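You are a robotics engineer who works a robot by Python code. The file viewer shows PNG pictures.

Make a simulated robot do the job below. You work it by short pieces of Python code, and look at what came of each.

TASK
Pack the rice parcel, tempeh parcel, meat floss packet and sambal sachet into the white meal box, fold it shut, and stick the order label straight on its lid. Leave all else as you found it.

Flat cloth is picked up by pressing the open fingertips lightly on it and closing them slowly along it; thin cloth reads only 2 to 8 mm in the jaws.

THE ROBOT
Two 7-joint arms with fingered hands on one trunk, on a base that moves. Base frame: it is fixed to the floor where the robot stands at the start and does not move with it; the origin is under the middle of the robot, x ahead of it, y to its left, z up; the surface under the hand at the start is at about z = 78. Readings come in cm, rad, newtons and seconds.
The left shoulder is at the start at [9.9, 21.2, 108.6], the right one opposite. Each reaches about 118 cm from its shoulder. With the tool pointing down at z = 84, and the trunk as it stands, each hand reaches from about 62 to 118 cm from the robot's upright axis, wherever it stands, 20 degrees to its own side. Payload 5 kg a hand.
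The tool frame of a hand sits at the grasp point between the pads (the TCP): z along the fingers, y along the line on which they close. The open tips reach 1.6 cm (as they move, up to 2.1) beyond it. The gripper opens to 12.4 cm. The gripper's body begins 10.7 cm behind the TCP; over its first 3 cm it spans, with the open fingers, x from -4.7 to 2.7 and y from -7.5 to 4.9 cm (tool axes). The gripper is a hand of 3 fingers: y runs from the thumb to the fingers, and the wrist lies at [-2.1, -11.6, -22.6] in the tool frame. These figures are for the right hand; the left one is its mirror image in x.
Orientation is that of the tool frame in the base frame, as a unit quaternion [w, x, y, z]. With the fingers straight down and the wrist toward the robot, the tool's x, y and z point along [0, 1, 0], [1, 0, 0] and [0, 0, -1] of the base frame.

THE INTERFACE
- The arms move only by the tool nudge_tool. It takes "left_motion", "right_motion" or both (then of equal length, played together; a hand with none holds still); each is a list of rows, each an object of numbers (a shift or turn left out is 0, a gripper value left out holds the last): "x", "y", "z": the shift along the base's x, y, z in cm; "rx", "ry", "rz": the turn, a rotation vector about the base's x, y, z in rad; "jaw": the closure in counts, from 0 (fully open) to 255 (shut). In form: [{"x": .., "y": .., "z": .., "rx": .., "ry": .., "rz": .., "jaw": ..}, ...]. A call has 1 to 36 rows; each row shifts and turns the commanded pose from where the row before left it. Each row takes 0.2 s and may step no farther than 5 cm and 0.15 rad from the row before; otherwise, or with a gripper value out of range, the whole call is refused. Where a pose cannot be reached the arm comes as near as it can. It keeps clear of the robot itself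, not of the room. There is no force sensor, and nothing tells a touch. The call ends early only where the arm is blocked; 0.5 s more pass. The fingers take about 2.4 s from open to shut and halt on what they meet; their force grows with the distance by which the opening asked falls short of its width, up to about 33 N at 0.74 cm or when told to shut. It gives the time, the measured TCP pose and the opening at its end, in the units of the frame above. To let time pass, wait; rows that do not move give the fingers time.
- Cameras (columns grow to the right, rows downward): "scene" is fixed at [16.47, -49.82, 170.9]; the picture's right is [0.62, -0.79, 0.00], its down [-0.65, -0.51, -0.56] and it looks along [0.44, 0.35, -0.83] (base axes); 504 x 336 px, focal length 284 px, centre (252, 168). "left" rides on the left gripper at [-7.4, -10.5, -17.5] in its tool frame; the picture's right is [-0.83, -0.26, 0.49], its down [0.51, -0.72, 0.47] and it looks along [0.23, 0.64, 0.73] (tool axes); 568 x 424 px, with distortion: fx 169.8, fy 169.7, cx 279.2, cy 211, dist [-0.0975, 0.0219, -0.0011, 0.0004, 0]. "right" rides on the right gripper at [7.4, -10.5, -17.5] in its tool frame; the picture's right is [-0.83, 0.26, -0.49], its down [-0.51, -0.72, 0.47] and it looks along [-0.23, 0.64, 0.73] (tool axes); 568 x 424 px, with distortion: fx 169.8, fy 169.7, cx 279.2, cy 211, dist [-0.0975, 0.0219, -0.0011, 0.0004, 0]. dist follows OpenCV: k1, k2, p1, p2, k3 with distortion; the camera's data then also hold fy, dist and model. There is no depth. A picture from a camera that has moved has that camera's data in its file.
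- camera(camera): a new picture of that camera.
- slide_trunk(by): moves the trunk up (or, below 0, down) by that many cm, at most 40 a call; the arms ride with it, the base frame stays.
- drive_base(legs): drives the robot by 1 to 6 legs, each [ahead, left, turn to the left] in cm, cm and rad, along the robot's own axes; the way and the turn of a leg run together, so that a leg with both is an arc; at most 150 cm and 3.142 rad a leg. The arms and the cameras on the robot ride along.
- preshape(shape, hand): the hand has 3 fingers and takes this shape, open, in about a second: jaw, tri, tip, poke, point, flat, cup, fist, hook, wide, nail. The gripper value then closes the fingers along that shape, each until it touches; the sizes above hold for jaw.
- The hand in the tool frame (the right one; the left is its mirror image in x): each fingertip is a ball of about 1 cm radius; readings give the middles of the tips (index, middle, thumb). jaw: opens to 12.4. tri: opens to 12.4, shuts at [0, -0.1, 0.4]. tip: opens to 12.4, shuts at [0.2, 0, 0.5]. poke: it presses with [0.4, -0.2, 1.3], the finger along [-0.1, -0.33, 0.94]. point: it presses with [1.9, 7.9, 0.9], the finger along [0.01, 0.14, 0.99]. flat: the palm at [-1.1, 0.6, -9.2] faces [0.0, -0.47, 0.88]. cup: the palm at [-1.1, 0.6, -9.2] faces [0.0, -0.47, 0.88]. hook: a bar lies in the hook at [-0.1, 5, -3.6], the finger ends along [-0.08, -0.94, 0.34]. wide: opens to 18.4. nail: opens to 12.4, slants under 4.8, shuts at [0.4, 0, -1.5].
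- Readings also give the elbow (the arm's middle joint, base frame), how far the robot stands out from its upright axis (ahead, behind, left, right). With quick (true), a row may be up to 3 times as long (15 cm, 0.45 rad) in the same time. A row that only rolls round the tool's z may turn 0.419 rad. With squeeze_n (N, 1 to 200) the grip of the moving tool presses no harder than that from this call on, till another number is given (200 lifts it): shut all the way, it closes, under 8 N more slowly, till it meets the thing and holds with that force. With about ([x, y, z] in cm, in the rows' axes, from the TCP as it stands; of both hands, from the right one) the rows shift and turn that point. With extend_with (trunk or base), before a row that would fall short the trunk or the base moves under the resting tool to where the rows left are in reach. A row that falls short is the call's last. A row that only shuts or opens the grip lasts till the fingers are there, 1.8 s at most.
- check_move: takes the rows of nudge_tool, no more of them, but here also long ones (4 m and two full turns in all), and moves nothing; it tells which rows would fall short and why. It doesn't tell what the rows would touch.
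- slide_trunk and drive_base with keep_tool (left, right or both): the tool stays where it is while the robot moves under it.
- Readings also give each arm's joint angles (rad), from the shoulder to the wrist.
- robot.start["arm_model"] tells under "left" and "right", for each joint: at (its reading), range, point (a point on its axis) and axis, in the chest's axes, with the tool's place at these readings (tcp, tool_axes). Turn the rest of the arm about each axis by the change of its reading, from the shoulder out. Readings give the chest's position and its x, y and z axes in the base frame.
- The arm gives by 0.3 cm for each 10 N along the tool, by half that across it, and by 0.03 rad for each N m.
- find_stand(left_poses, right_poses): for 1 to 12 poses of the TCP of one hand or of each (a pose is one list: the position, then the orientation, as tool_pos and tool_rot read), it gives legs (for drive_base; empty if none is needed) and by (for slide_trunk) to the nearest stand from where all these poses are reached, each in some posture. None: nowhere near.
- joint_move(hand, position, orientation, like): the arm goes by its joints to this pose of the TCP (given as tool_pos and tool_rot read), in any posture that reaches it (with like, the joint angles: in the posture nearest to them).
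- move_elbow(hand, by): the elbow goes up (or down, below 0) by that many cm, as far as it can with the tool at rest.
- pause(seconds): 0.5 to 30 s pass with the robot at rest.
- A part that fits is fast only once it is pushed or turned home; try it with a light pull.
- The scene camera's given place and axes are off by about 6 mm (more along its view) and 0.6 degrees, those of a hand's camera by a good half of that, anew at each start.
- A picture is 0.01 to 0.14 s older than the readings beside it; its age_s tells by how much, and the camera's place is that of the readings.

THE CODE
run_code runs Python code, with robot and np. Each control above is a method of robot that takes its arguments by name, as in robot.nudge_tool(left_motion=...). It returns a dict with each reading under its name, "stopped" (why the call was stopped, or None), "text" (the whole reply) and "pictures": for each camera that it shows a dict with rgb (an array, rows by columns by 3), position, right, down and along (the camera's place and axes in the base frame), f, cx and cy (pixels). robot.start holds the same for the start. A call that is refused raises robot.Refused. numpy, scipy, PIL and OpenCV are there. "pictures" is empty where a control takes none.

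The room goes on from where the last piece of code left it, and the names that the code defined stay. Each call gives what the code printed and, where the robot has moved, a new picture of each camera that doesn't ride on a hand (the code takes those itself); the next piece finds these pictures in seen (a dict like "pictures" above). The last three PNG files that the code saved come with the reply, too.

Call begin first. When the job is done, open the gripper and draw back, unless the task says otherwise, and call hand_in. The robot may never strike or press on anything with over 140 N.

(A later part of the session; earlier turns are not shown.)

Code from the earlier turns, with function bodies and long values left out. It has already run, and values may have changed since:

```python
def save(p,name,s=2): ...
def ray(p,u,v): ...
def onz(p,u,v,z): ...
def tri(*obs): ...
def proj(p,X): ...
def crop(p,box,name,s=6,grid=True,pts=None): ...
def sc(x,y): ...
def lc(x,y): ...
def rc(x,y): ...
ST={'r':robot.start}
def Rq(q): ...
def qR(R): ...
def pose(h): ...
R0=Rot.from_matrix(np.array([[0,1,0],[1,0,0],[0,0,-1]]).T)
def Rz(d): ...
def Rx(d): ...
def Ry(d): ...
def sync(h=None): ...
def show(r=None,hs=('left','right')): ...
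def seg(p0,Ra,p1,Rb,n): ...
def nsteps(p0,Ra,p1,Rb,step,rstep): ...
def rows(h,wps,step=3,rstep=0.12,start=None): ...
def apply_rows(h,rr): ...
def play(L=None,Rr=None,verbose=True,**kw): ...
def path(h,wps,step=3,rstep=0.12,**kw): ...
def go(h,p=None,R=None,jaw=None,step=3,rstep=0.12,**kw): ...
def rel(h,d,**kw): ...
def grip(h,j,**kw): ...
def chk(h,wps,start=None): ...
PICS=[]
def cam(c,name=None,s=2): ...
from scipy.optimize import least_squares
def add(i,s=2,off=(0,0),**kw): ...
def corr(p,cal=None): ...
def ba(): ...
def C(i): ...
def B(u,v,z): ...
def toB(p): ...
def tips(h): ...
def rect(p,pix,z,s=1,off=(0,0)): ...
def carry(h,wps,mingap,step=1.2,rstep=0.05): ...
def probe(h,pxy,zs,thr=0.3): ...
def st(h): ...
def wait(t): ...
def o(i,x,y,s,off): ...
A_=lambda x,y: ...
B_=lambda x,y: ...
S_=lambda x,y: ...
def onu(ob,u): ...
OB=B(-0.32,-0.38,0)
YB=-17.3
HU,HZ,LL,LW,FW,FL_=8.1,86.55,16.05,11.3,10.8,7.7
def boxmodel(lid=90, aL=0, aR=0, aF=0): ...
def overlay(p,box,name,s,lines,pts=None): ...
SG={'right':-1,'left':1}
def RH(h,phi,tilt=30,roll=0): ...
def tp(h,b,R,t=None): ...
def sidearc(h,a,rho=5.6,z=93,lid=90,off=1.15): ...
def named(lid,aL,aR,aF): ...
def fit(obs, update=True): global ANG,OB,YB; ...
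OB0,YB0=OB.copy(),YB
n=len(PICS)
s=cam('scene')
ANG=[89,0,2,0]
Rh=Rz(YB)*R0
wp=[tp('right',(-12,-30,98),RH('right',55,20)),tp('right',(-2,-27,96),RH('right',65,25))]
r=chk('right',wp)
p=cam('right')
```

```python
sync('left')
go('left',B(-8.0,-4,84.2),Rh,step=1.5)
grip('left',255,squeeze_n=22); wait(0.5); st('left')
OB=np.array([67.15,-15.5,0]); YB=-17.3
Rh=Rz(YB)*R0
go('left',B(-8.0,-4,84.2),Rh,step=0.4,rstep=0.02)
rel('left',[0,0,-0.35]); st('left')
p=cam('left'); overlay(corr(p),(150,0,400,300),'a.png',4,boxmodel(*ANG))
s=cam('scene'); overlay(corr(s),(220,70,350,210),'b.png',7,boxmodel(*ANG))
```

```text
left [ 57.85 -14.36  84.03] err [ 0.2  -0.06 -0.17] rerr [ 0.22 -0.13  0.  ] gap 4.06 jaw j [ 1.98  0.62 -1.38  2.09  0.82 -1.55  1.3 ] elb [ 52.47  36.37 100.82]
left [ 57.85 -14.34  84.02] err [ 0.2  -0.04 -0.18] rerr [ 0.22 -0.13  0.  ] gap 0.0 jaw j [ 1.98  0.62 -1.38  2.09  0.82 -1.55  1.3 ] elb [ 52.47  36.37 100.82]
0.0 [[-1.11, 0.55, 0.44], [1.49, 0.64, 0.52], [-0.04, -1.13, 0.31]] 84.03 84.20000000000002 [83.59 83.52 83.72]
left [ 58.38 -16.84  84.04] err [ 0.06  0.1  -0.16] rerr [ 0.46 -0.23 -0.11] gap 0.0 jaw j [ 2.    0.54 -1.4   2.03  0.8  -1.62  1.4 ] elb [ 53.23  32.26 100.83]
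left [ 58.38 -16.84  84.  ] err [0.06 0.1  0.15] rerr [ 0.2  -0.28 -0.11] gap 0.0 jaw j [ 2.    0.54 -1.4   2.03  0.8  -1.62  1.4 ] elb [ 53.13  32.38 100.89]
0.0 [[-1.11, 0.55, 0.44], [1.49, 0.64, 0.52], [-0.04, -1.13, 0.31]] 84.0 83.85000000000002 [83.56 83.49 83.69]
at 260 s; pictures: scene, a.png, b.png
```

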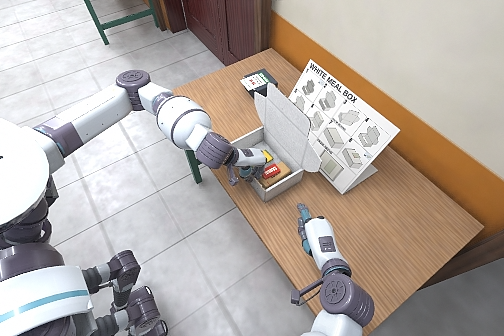

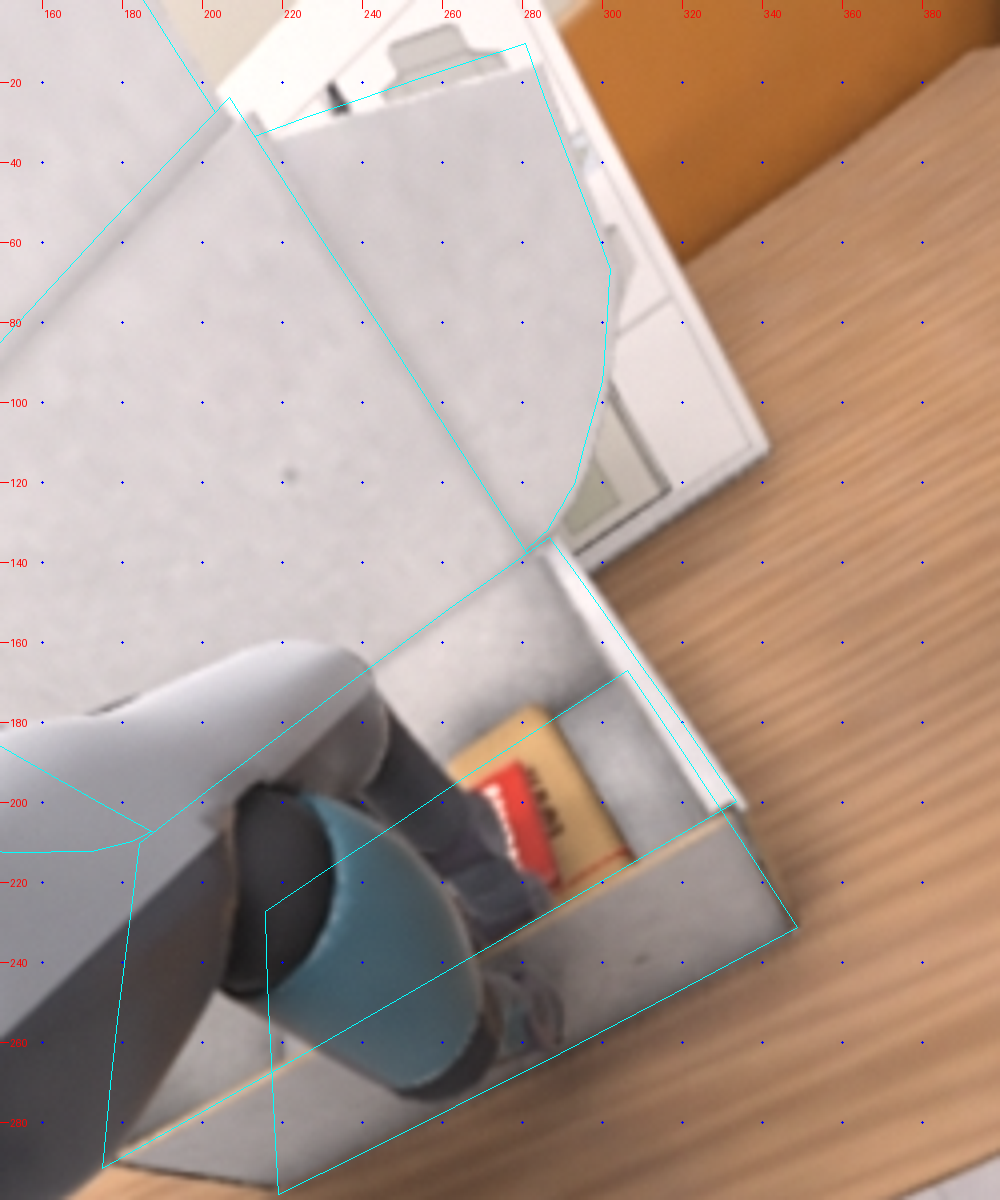

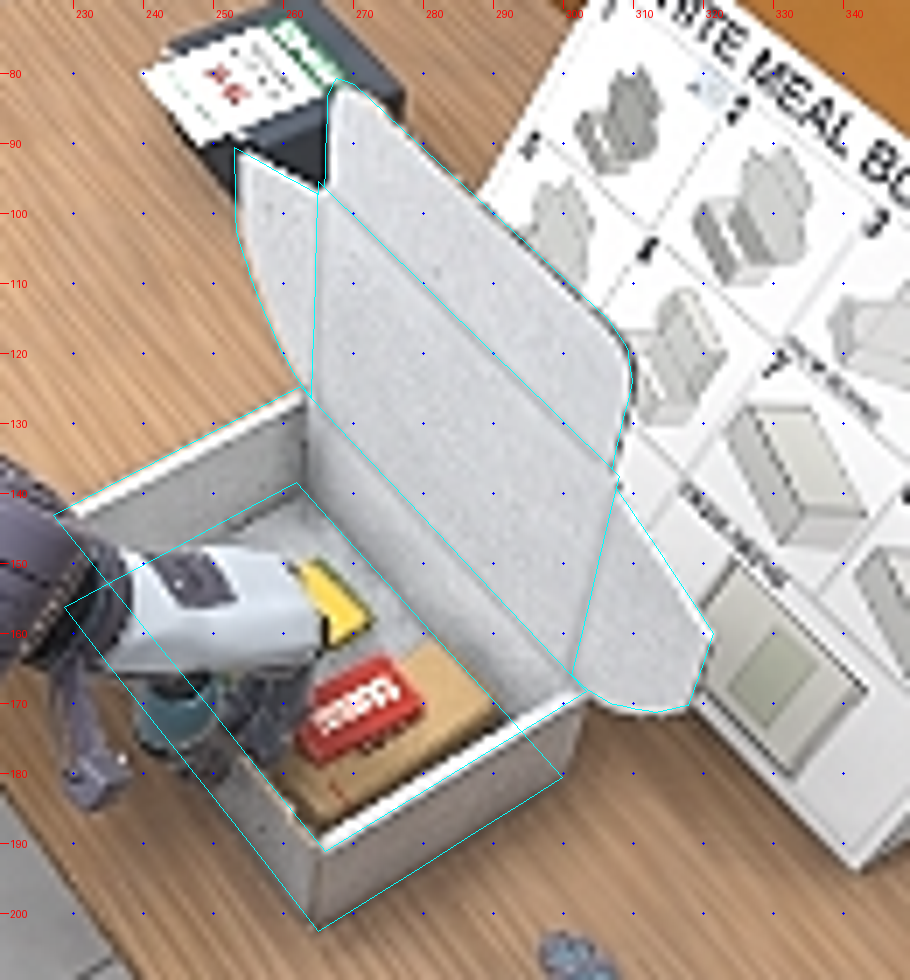

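```python
h='right'; s=-1
wp=[tp(h,(0,s*25,96),RH(h,70)),tp(h,(11,s*23,94),RH(h,80)),tp(h,(10.8,s*17,93),RH(h,80))]
r=chk(h,wp+[sidearc(h,a) for a in(0,30,60,90,120,150)])
if 'every row' in r['text']:
    path(h,wp)
    path(h,[sidearc(h,a) for a in(0,15,30,45)],step=0.8)
    p=cam('left'); overlay(corr(p),(150,0,450,300),'a.png',3,boxmodel(89,0,45,0))
    s_=cam('scene'); overlay(corr(s_),(220,70,350,210),'b.png',6,boxmodel(89,0,45,0))
```

```text
every row is in reach
right fingertips at the last pose, as now bent (base frame): [[68.9, -23.8, 92.8], [61.5, -32.4, 94.5], [64.4, -26.1, 93.7]]
right [ 70.54 -42.45  88.9 ] err [-0.32 -0.42  0.06] rerr [ 0.03 -0.06  0.22] gap 11.91 point j [ 1.91  0.76 -1.15  1.04  2.39 -1.24 -1.33] elb [ 18.95 -55.71 100.18]
right [ 64.38 -39.24  89.02] err [-0.09 -0.16  0.18] rerr [-0.13  0.21 -0.36] gap 11.91 point j [ 1.84  0.98 -1.17  1.48  2.33 -0.91 -1.1 ] elb [  9.53 -60.42  99.73]
at 265 s; pictures: scene, a.png, b.png
```

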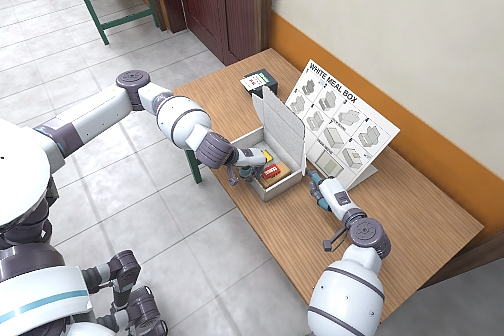

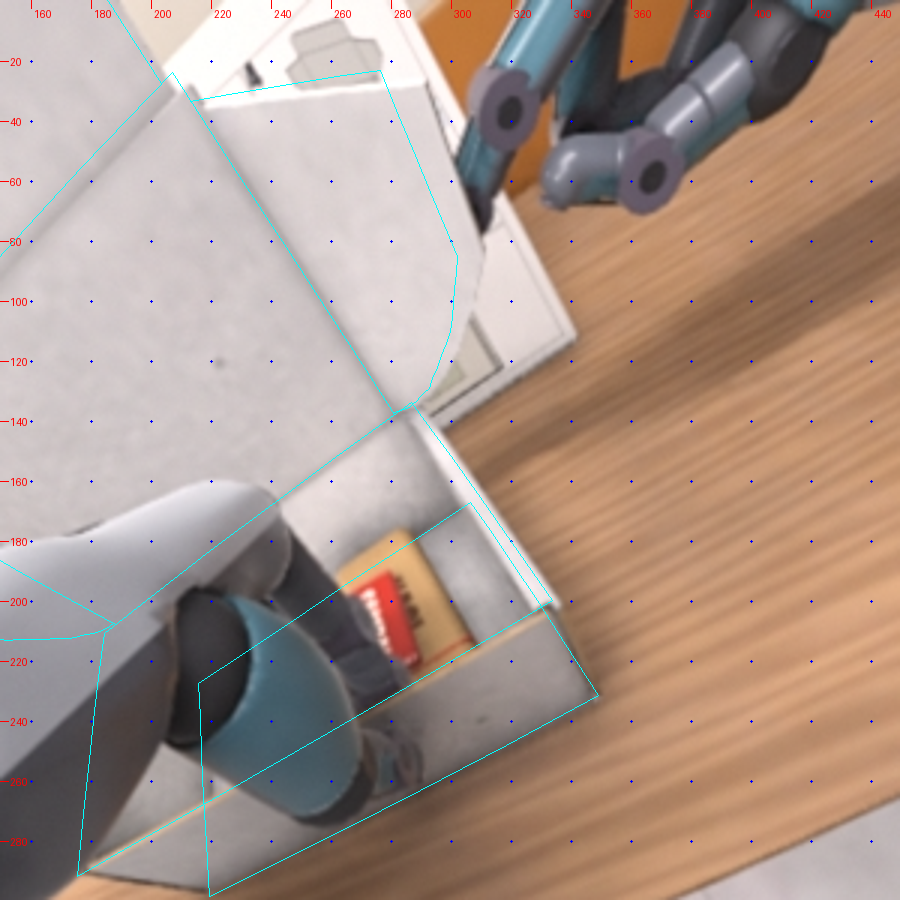

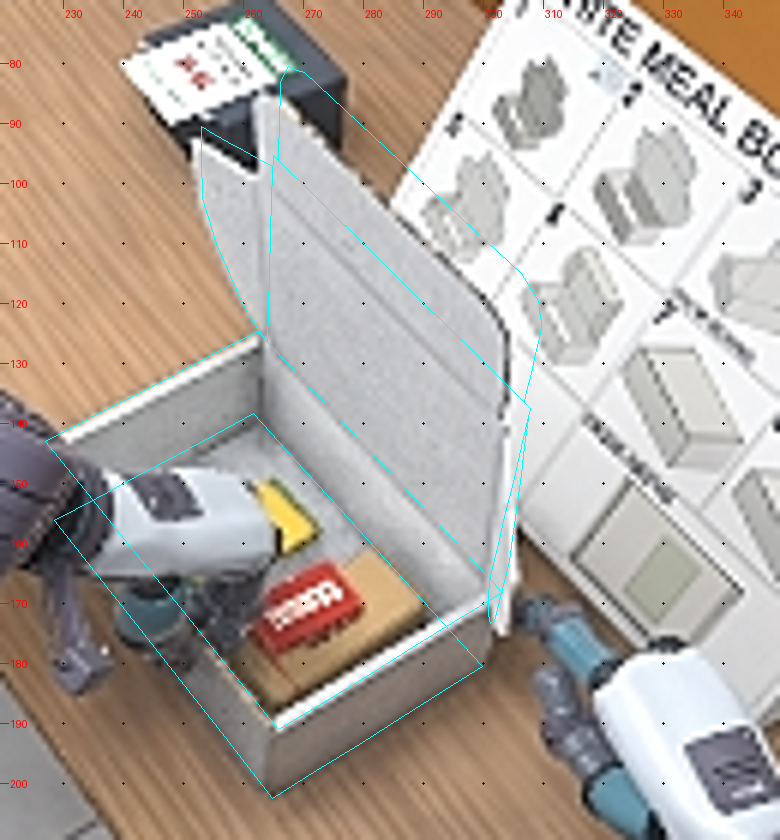

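```python
path(h,[sidearc(h,a) for a in(60,75,90,100)],step=0.8); print(toB(tips(h)[0]))
p=cam('left'); overlay(corr(p),(150,0,450,300),'a.png',3,boxmodel(89,0,100,0))
s_=cam('scene'); overlay(corr(s_),(220,70,350,210),'b.png',6,boxmodel(89,0,100,0))
path(h,[sidearc(h,a) for a in(85,70,55,40,25)],step=1.0); wait(1.0)
s_=cam('scene'); p=cam('left'); overlay(corr(s_),(220,70,350,210),'c.png',6,boxmodel(89,0,70,0)); print(s_['id'],p['id'])
```

```text
right [ 62.14 -33.54  88.94] err [-0.   -0.25  0.1 ] rerr [-0.11 -0.14  0.17] gap 11.91 point j [ 1.88  1.07 -1.28  1.77  2.11 -0.57 -0.76] elb [  5.54 -61.78 102.05]
[  2.3  -12.2   92.51]
right [ 66.59 -40.54  89.04] err [0.14 0.   0.2 ] rerr [-0.   -0.14  0.05] gap 11.91 point j [ 1.86  0.9  -1.15  1.33  2.38 -1.04 -1.21] elb [ 12.83 -59.14  99.8 ]
72 73
at 273 s; pictures: scene, a.png, b.png, c.png
```

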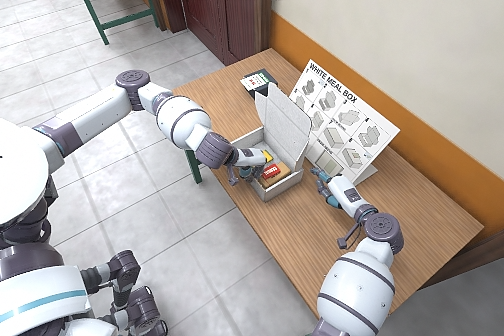

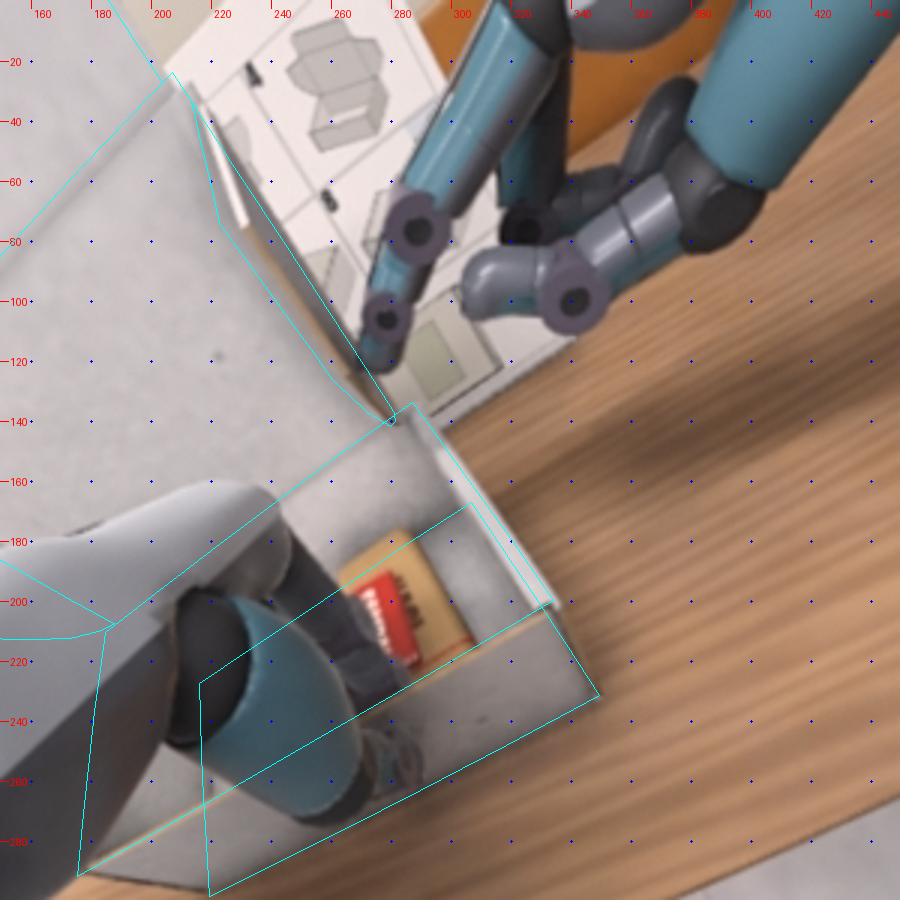

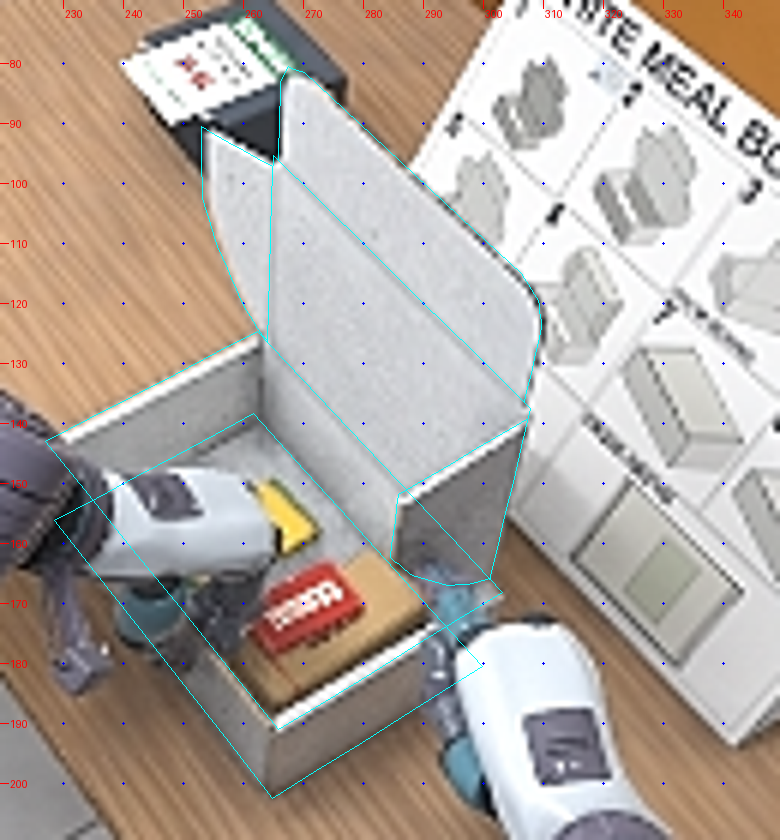

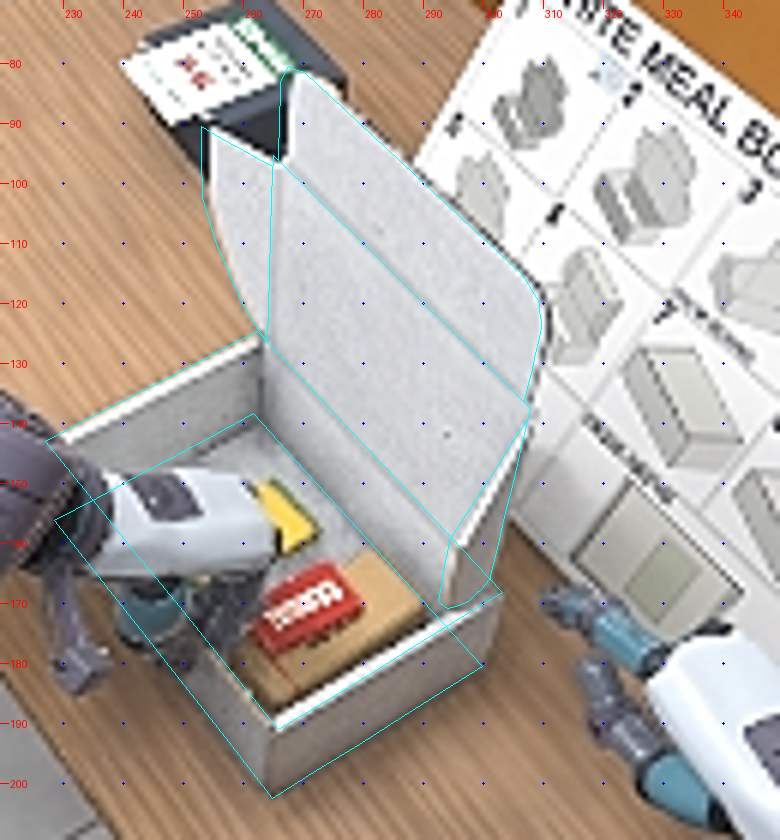

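```python
path(h,[sidearc(h,a) for a in(45,60,75,90,105,120)],step=0.9); print(toB(tips(h)[0]))
s_=cam('scene'); overlay(corr(s_),(250,110,330,200),'b.png',9,boxmodel(89,0,120,0))
path(h,[sidearc(h,a) for a in(105,90,75,60,45)],step=1.0); wait(3.0)
s_=cam('scene'); p=cam('left'); overlay(corr(s_),(250,110,330,200),'c.png',9,boxmodel(89,0,90,0)); print(s_['id'],p['id'])
overlay(corr(p),(170,0,370,230),'a.png',5,boxmodel(89,0,90,0))
```

```text
right [ 62.63 -31.44  89.09] err [ 0.04 -0.23  0.25] rerr [-0.    0.09  0.15] gap 11.91 point j [ 1.95  1.07 -1.38  1.83  1.95 -0.46 -0.55] elb [  5.95 -62.19 103.47]
[  2.74 -10.1   92.91]
right [ 64.46 -39.2   88.82] err [-0.01 -0.12 -0.02] rerr [ 0.02 -0.31  0.04] gap 0.01 point j [ 1.84  0.98 -1.16  1.48  2.34 -0.91 -1.12] elb [  9.4  -60.63 100.07]
75 76
at 281 s; pictures: scene, b.png, c.png, a.png
```

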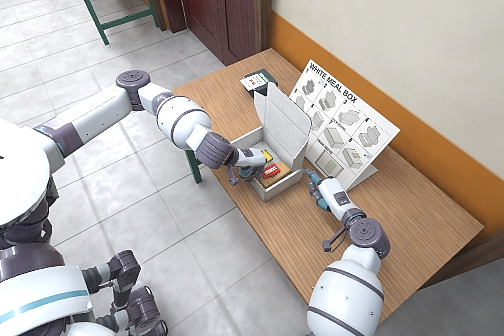

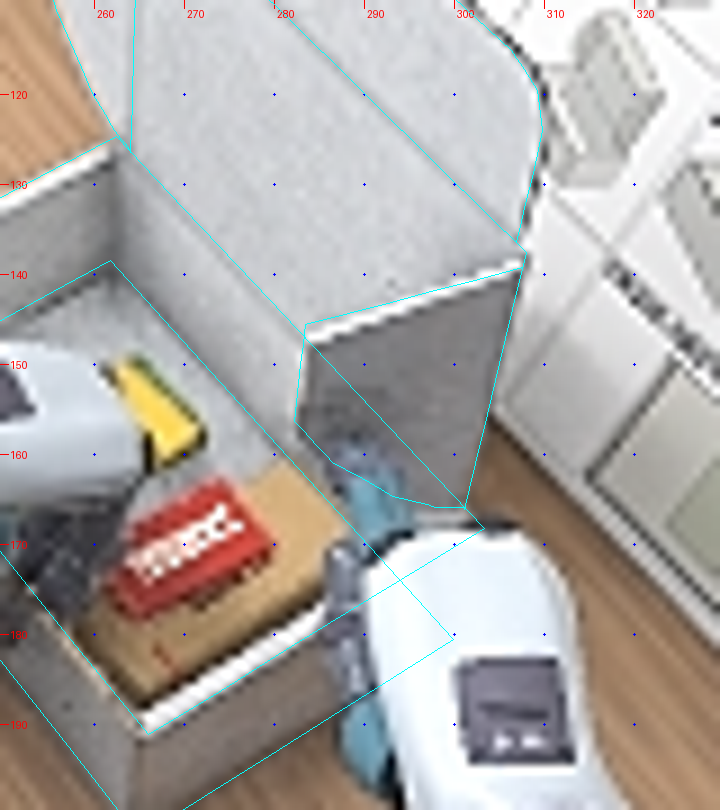

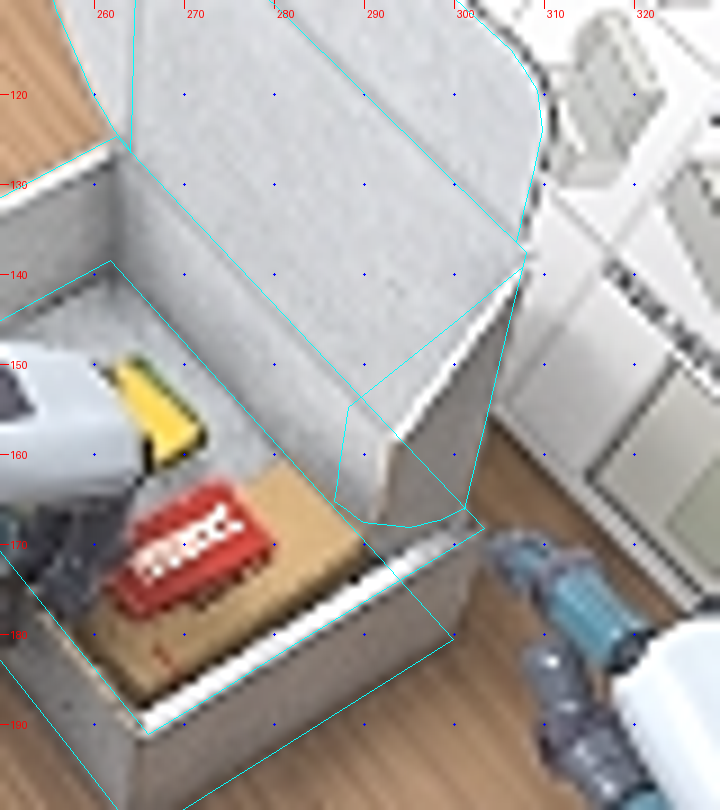

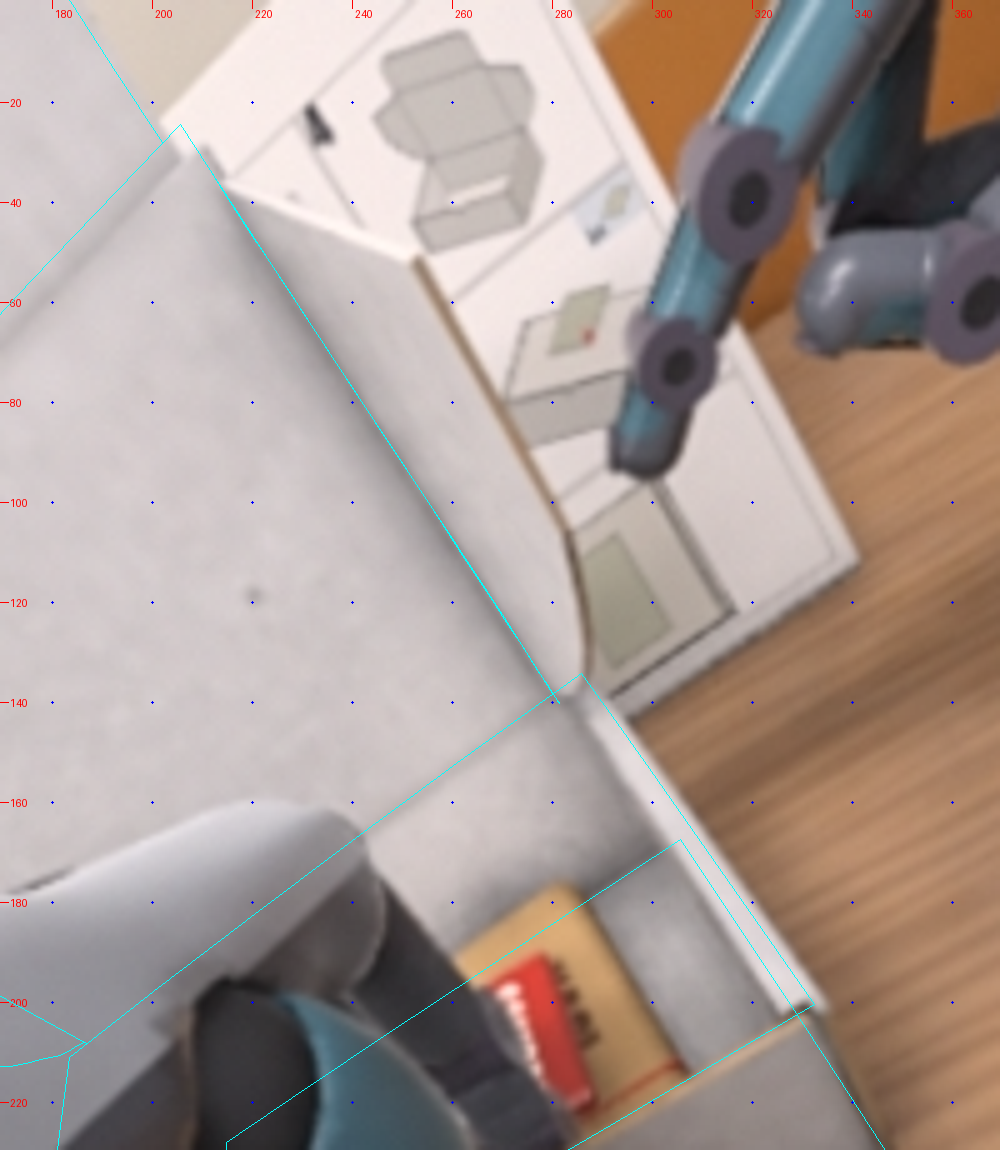

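```python
print(ST['r']['right_fingertips'])
fit([(75,9,(250,110),dict(tipR=(392,437),sfR=(524,265),FR=(143,730),BL=(115,140))),(76,5,(170,0),dict(tipR=(416,260),sfR=(222,183),spot2=(253,594),FR=(830,1006),ffR=(185,155)))],update=False)
path(h,[sidearc(h,a) for a in(60,75,90,105,120,135,150)],step=0.9); print(toB(tips(h)[0])); wait(4)
s_=cam('scene'); overlay(corr(s_),(250,110,330,200),'b.png',9,boxmodel(89,0,150,0))
path(h,[sidearc(h,a) for a in(135,120,105,90,75,60,50)],step=1.0); wait(3.0)
s_=cam('scene'); p=cam('left'); overlay(corr(s_),(250,110,330,200),'c.png',9,boxmodel(89,0,90,0)); print(s_['id'],p['id'])
overlay(corr(p),(170,0,370,230),'a.png',5,boxmodel(89,0,90,0))
```

```text
[[1.83, 7.81, 0.03], [-1.36, -0.94, -6.89], [2.29, 3.8, -3.31]]
centre [ 66.99 -15.62] yaw -17.0 lid,aL,aR,aF [87.92  0.   75.04  0.  ] rms 1.39
right [ 64.28 -28.97  89.  ] err [-0.01 -0.11  0.16] rerr [ 0.15 -0.2  -0.02] gap 11.89 point j [ 2.08  1.04 -1.55  1.88  1.59 -0.34 -0.11] elb [  8.04 -61.75 105.69]
[ 4.19 -7.48 92.92]
right [ 64.1  -38.85  88.91] err [ 0.05 -0.22  0.07] rerr [ 0.18 -0.09 -0.01] gap 11.92 point j [ 1.86  1.   -1.21  1.51  2.36 -0.87 -1.11] elb [  8.98 -60.68 100.64]
78 79
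at 295 s; pictures: scene, b.png, c.png, a.png
```

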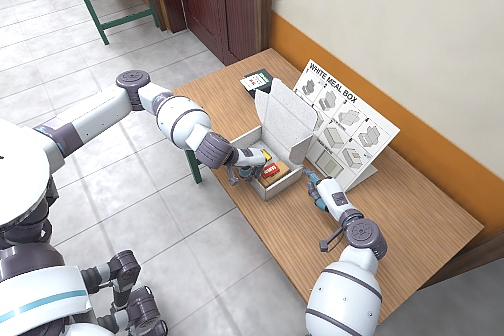

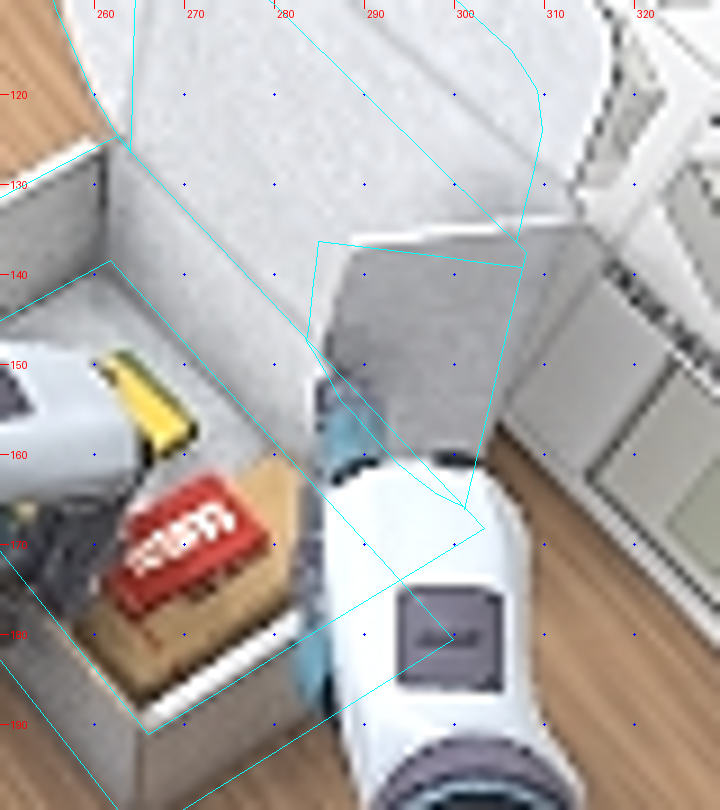

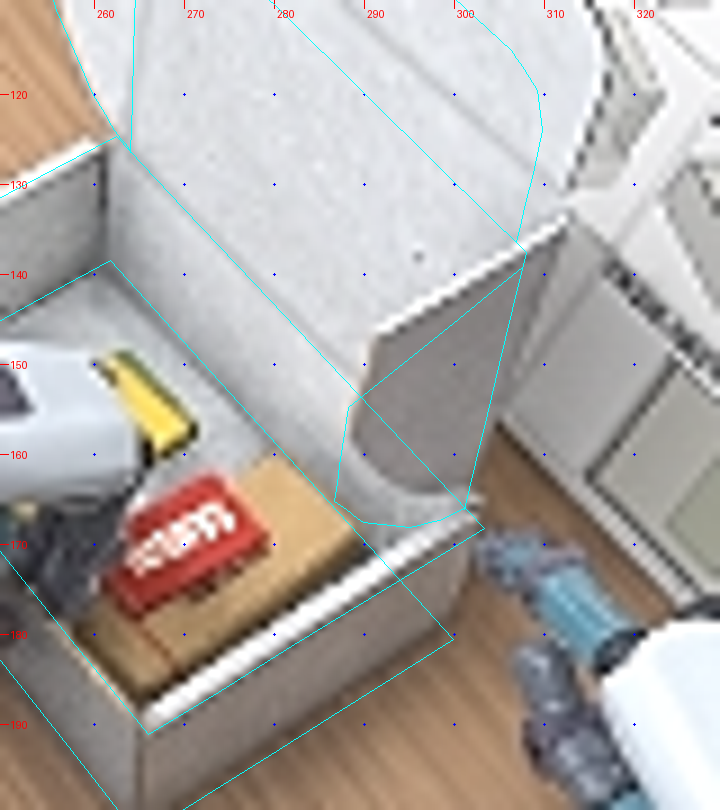

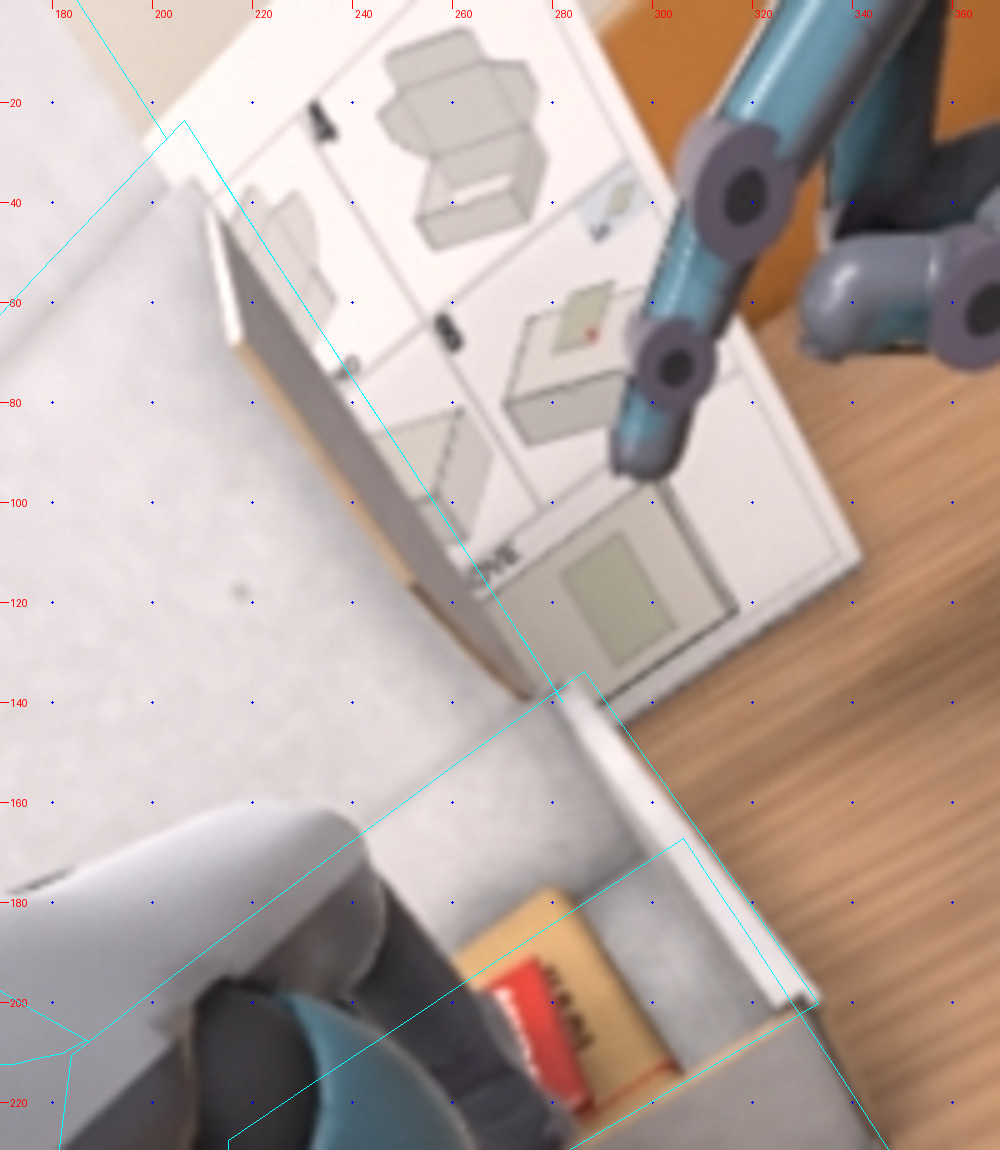

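```python
ANG=[96,0,98,0]
fit([(77,9,(250,110),dict(tipR=(348,245),FR=(143,728),BL=(105,135),ffR=(572,190)))],update=False)
fit([(78,9,(250,110),dict(tipR=(370,340),sfR=(570,218),FR=(143,728),BL=(105,135),spot2=(418,257),BR=(482,517))),(79,5,(170,0),dict(tipR=(235,342),sfR=(208,205),spot2=(240,592),FR=(820,1000),ffR=(168,185)))])
wait(10)
s_=cam('scene'); p=cam('left'); overlay(corr(s_),(220,60,350,210),'c.png',7,boxmodel(*ANG))
overlay(corr(p),(170,0,370,230),'a.png',5,boxmodel(*ANG))
```

```text
centre [ 67.18 -14.96] yaw -16.4 lid,aL,aR,aF [100.     0.   127.41   0.  ] rms 0.25
centre [ 67.07 -15.21] yaw -15.4 lid,aL,aR,aF [95.63  0.   99.11  0.  ] rms 1.45
at 305 s; pictures: scene, c.png, a.png
```

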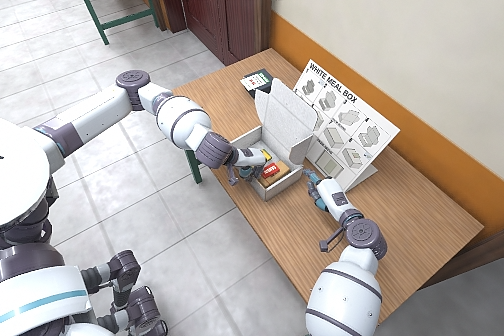

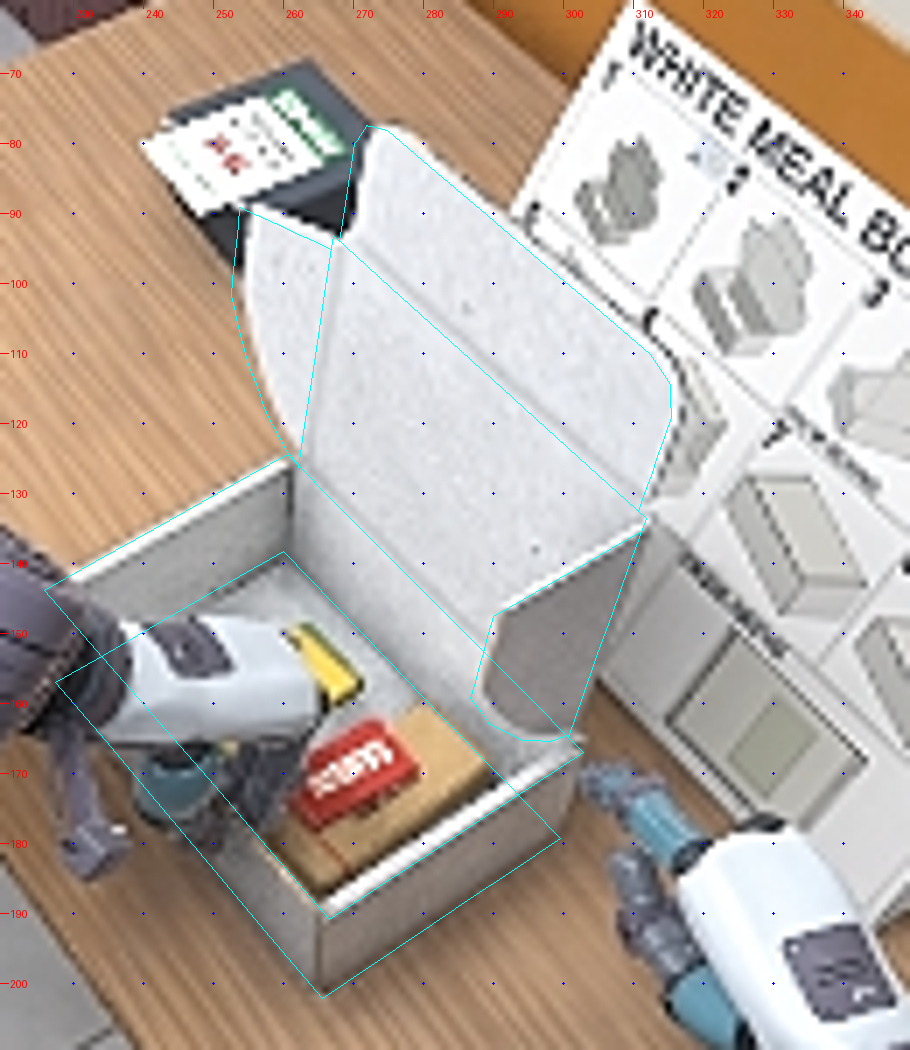

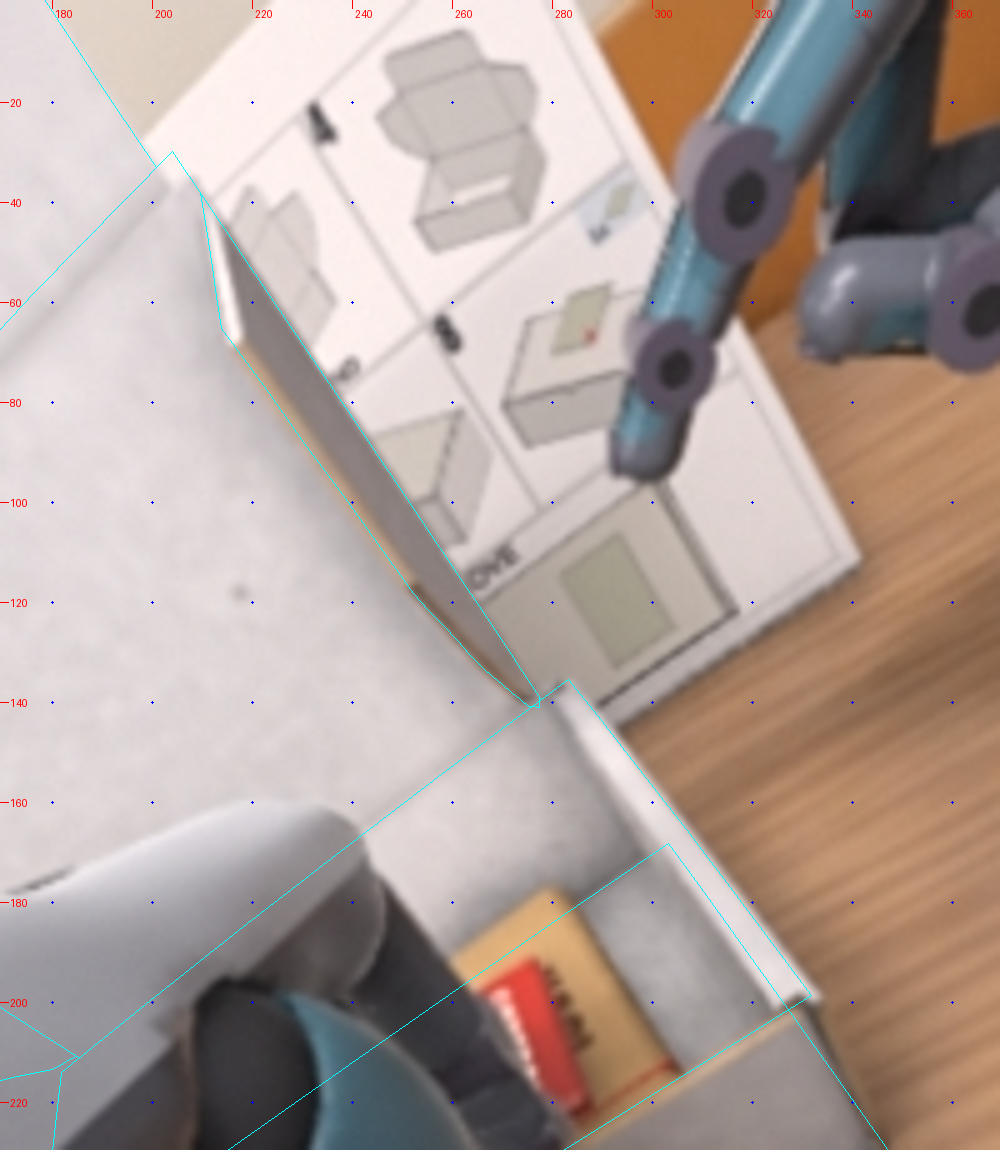

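```python
rel('left',[0,0,0.3],verbose=False); grip('left',175,squeeze_n=200)
YB=-16.2; OB=np.array([67.15,-15.15,0]); ANG=[97.5,0,98,0]
Rh=Rz(YB)*R0
path('left',[(B(-8,-4,92),None),(B(-9,22,96),Rz(YB-40)*R0*Rx(-10))],step=2.5)
ST['r']=robot.preshape(shape='point',hand='left')
path('right',[tp('right',(-3,-24,97),RH('right',50,15))])
ST['r']=robot.preshape(shape='jaw',hand='right'); grip('right',170,squeeze_n=200)
wp=[(B(-9,-12,95),Rz(YB+10)*R0),(B(-8.0,4,93),Rh),(B(-8.0,4,89.5),Rh)]
r=chk('right',wp+[(B(-8.0,4,84),Rh)])
if 'every row' in r['text']:
    path('right',wp,step=2.5)
p=cam('right'); overlay(corr(p),(60,0,400,340),'a.png',3,boxmodel(*ANG))
p=cam('left'); overlay(corr(p),(160,0,460,260),'b.png',4,boxmodel(*ANG))
```

```text
left [ 58.59 -16.75  84.2 ] err [0.27 0.19 0.05] rerr [ 0.36 -0.3  -0.01] gap 3.95 jaw j [ 2.    0.54 -1.39  2.03  0.8  -1.63  1.4 ] elb [ 53.56  32.4  100.72]
left [64.77  8.61 95.8 ] err [ 0.12  0.12 -0.2 ] rerr [ 0.02 -0.3   0.18] gap 3.97 jaw j [ 1.96  1.23 -1.14  2.11  1.44 -0.98  0.22] elb [ 37.93  60.74 106.22]
right [ 52.05 -43.29  95.38] err [-0.05 -0.    0.59] rerr [-0.08 -0.14 -0.15] gap 11.92 point j [ 2.12  1.29 -1.36  1.9   1.9  -0.84 -0.39] elb [ -3.61 -63.92 108.02]
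right [ 52.04 -43.3   95.39] err [-0.06 -0.01  0.6 ] rerr [-0.08 -0.14 -0.15] gap 4.09 jaw j [ 2.12  1.29 -1.36  1.9   1.9  -0.84 -0.39] elb [ -3.61 -63.92 108.02]
every row is in reach
right fingertips at the last pose, as now bent (base frame): [[63.5, -9.3, 83.6], [63.0, -11.5, 83.6], [57.6, -8.4, 83.9]]
right [60.44 -9.31 89.44] err [-0.14 -0.23 -0.06] rerr [-0.05  0.25  0.1 ] gap 4.23 jaw j [ 2.28  0.5  -1.57  2.01  1.   -1.52  1.5 ] elb [ 29.47 -48.12 111.78]
at 322 s; pictures: scene, a.png, b.png
```

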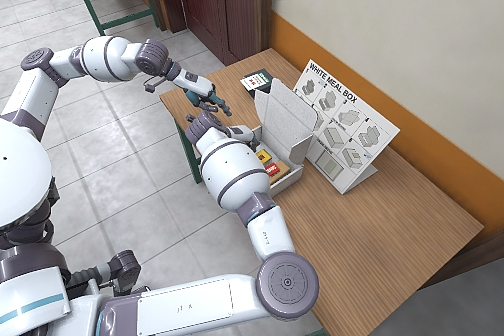

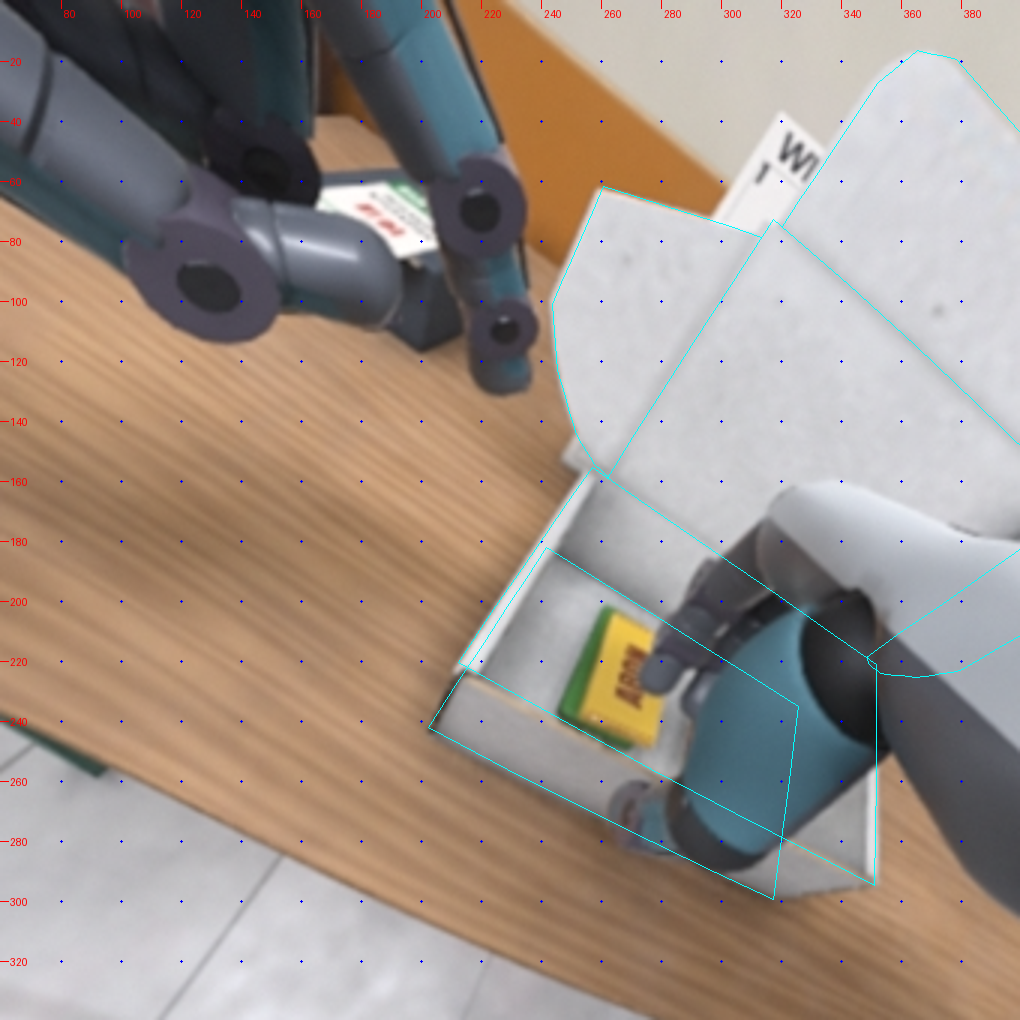

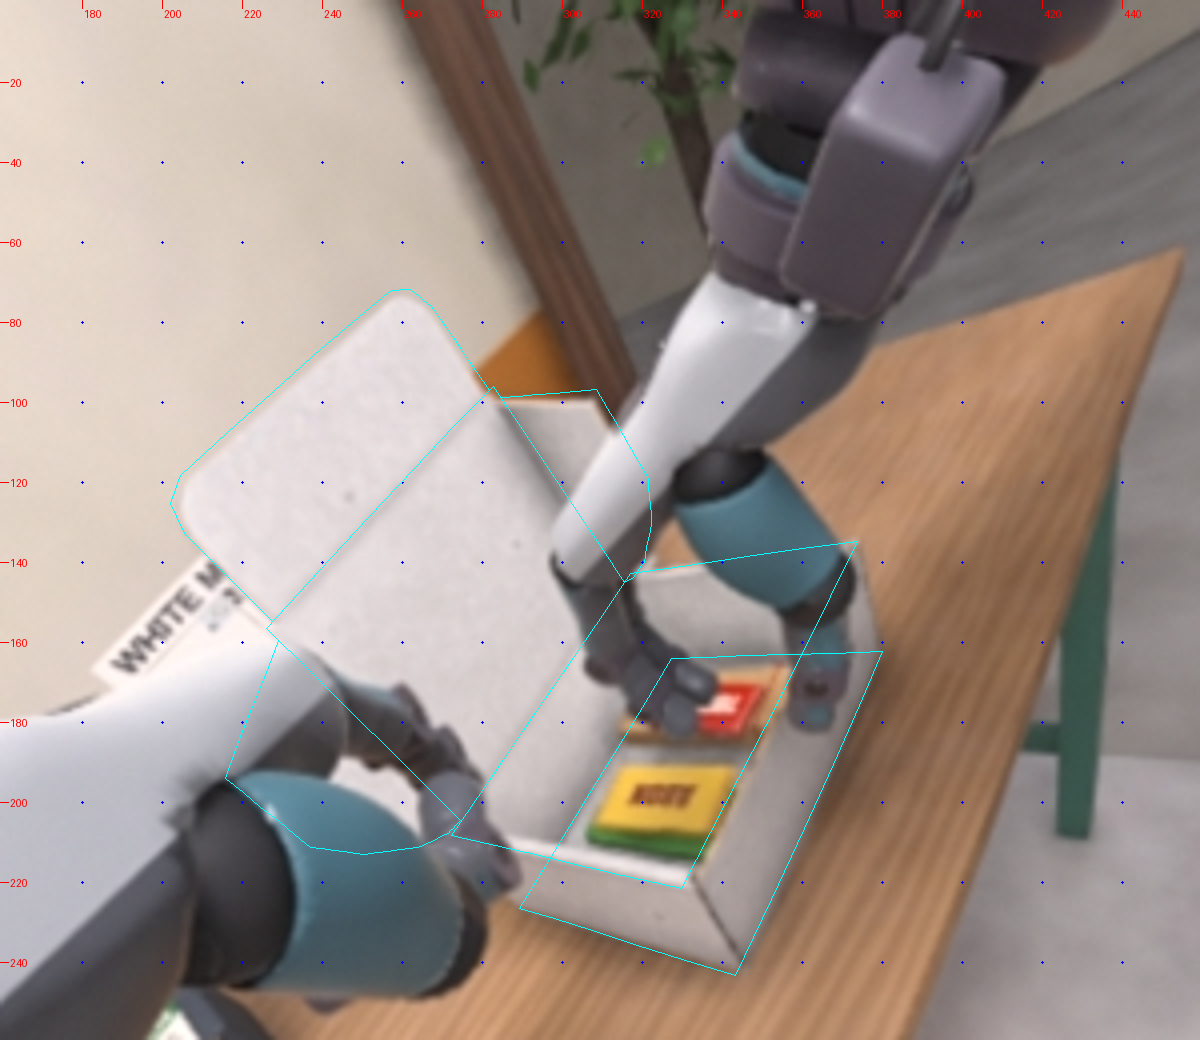

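```python
go('right',B(-7.9,4.1,84.2),Rh,step=1.5)
grip('right',255,squeeze_n=22); wait(0.5); rel('right',[0,0,-0.45]); st('right')
def sidearc(h,a,rho=5.6,z=93,du=0.6,off=1.15):
    s=SG[h]; a_=np.radians(a)
    u=HU+du-rho*np.sin(a_)+off*np.cos(a_); v=s*(LW+rho*np.cos(a_)+off*np.sin(a_))
    return tp(h,(u,v,z),RH(h,np.interp(a,[0,150],[80,50])))
h='left'; s=1
wp=[tp(h,(2,s*25,96),RH(h,70)),tp(h,(12,s*23,94),RH(h,80)),tp(h,(11.6,s*17,93),RH(h,80))]
r=chk(h,wp+[sidearc(h,a) for a in(0,30,60,90,120,150)])
if 'every row' in r['text']:
    path(h,wp); print(toB(tips(h)[0]))
    path(h,[sidearc(h,a) for a in(0,15,30,45,60)],step=0.8)
    p=cam('right'); overlay(corr(p),(120,0,420,300),'a.png',3,boxmodel(92,60,98,0))
```

```text
right [60.57 -8.95 84.11] err [-0.14  0.06 -0.09] rerr [-0.05  0.25  0.1 ] gap 4.23 jaw j [ 2.22  0.5  -1.62  2.01  0.92 -1.48  1.53] elb [ 29.92 -47.98 108.94]
right [60.56 -8.93 84.12] err [-0.15  0.08 -0.08] rerr [-0.07  0.09  0.19] gap 0.32 jaw j [ 2.22  0.5  -1.62  2.01  0.92 -1.48  1.53] elb [ 29.92 -47.98 108.94]
right [60.61 -9.14 84.12] err [-0.1  -0.13  0.37] rerr [0.09 0.07 0.35] gap 0.29 jaw j [ 2.21  0.5  -1.62  2.01  0.91 -1.48  1.53] elb [ 29.89 -47.86 108.84]
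0.29 [[0.75, 0.51, 0.37], [-1.53, 0.58, 0.48], [0.07, -1.19, 0.21]] 84.12 83.74999999999997 [83.75 83.64 83.91]
every row is in reach
left fingertips at the last pose, as now bent (base frame): [[74.0, -9.4, 92.6], [72.6, 2.0, 94.2], [71.5, -4.9, 93.3]]
left [85.89  4.79 88.62] err [ 0.22  0.16 -0.2 ] rerr [-0.1  -0.43  0.14] gap 11.92 point j [ 1.85  0.75 -0.99  1.02  2.28 -1.29 -1.3 ] elb [49.43 42.79 97.99]
[11.82 17.37 92.53]
left [77.04  5.53 88.52] err [ 0.24  0.32 -0.3 ] rerr [ 0.43 -0.16  0.18] gap 0.0 point j [ 1.7   1.02 -0.99  1.56  2.2  -0.89 -0.99] elb [42.57 54.31 97.02]
at 334 s; pictures: scene, a.png
```

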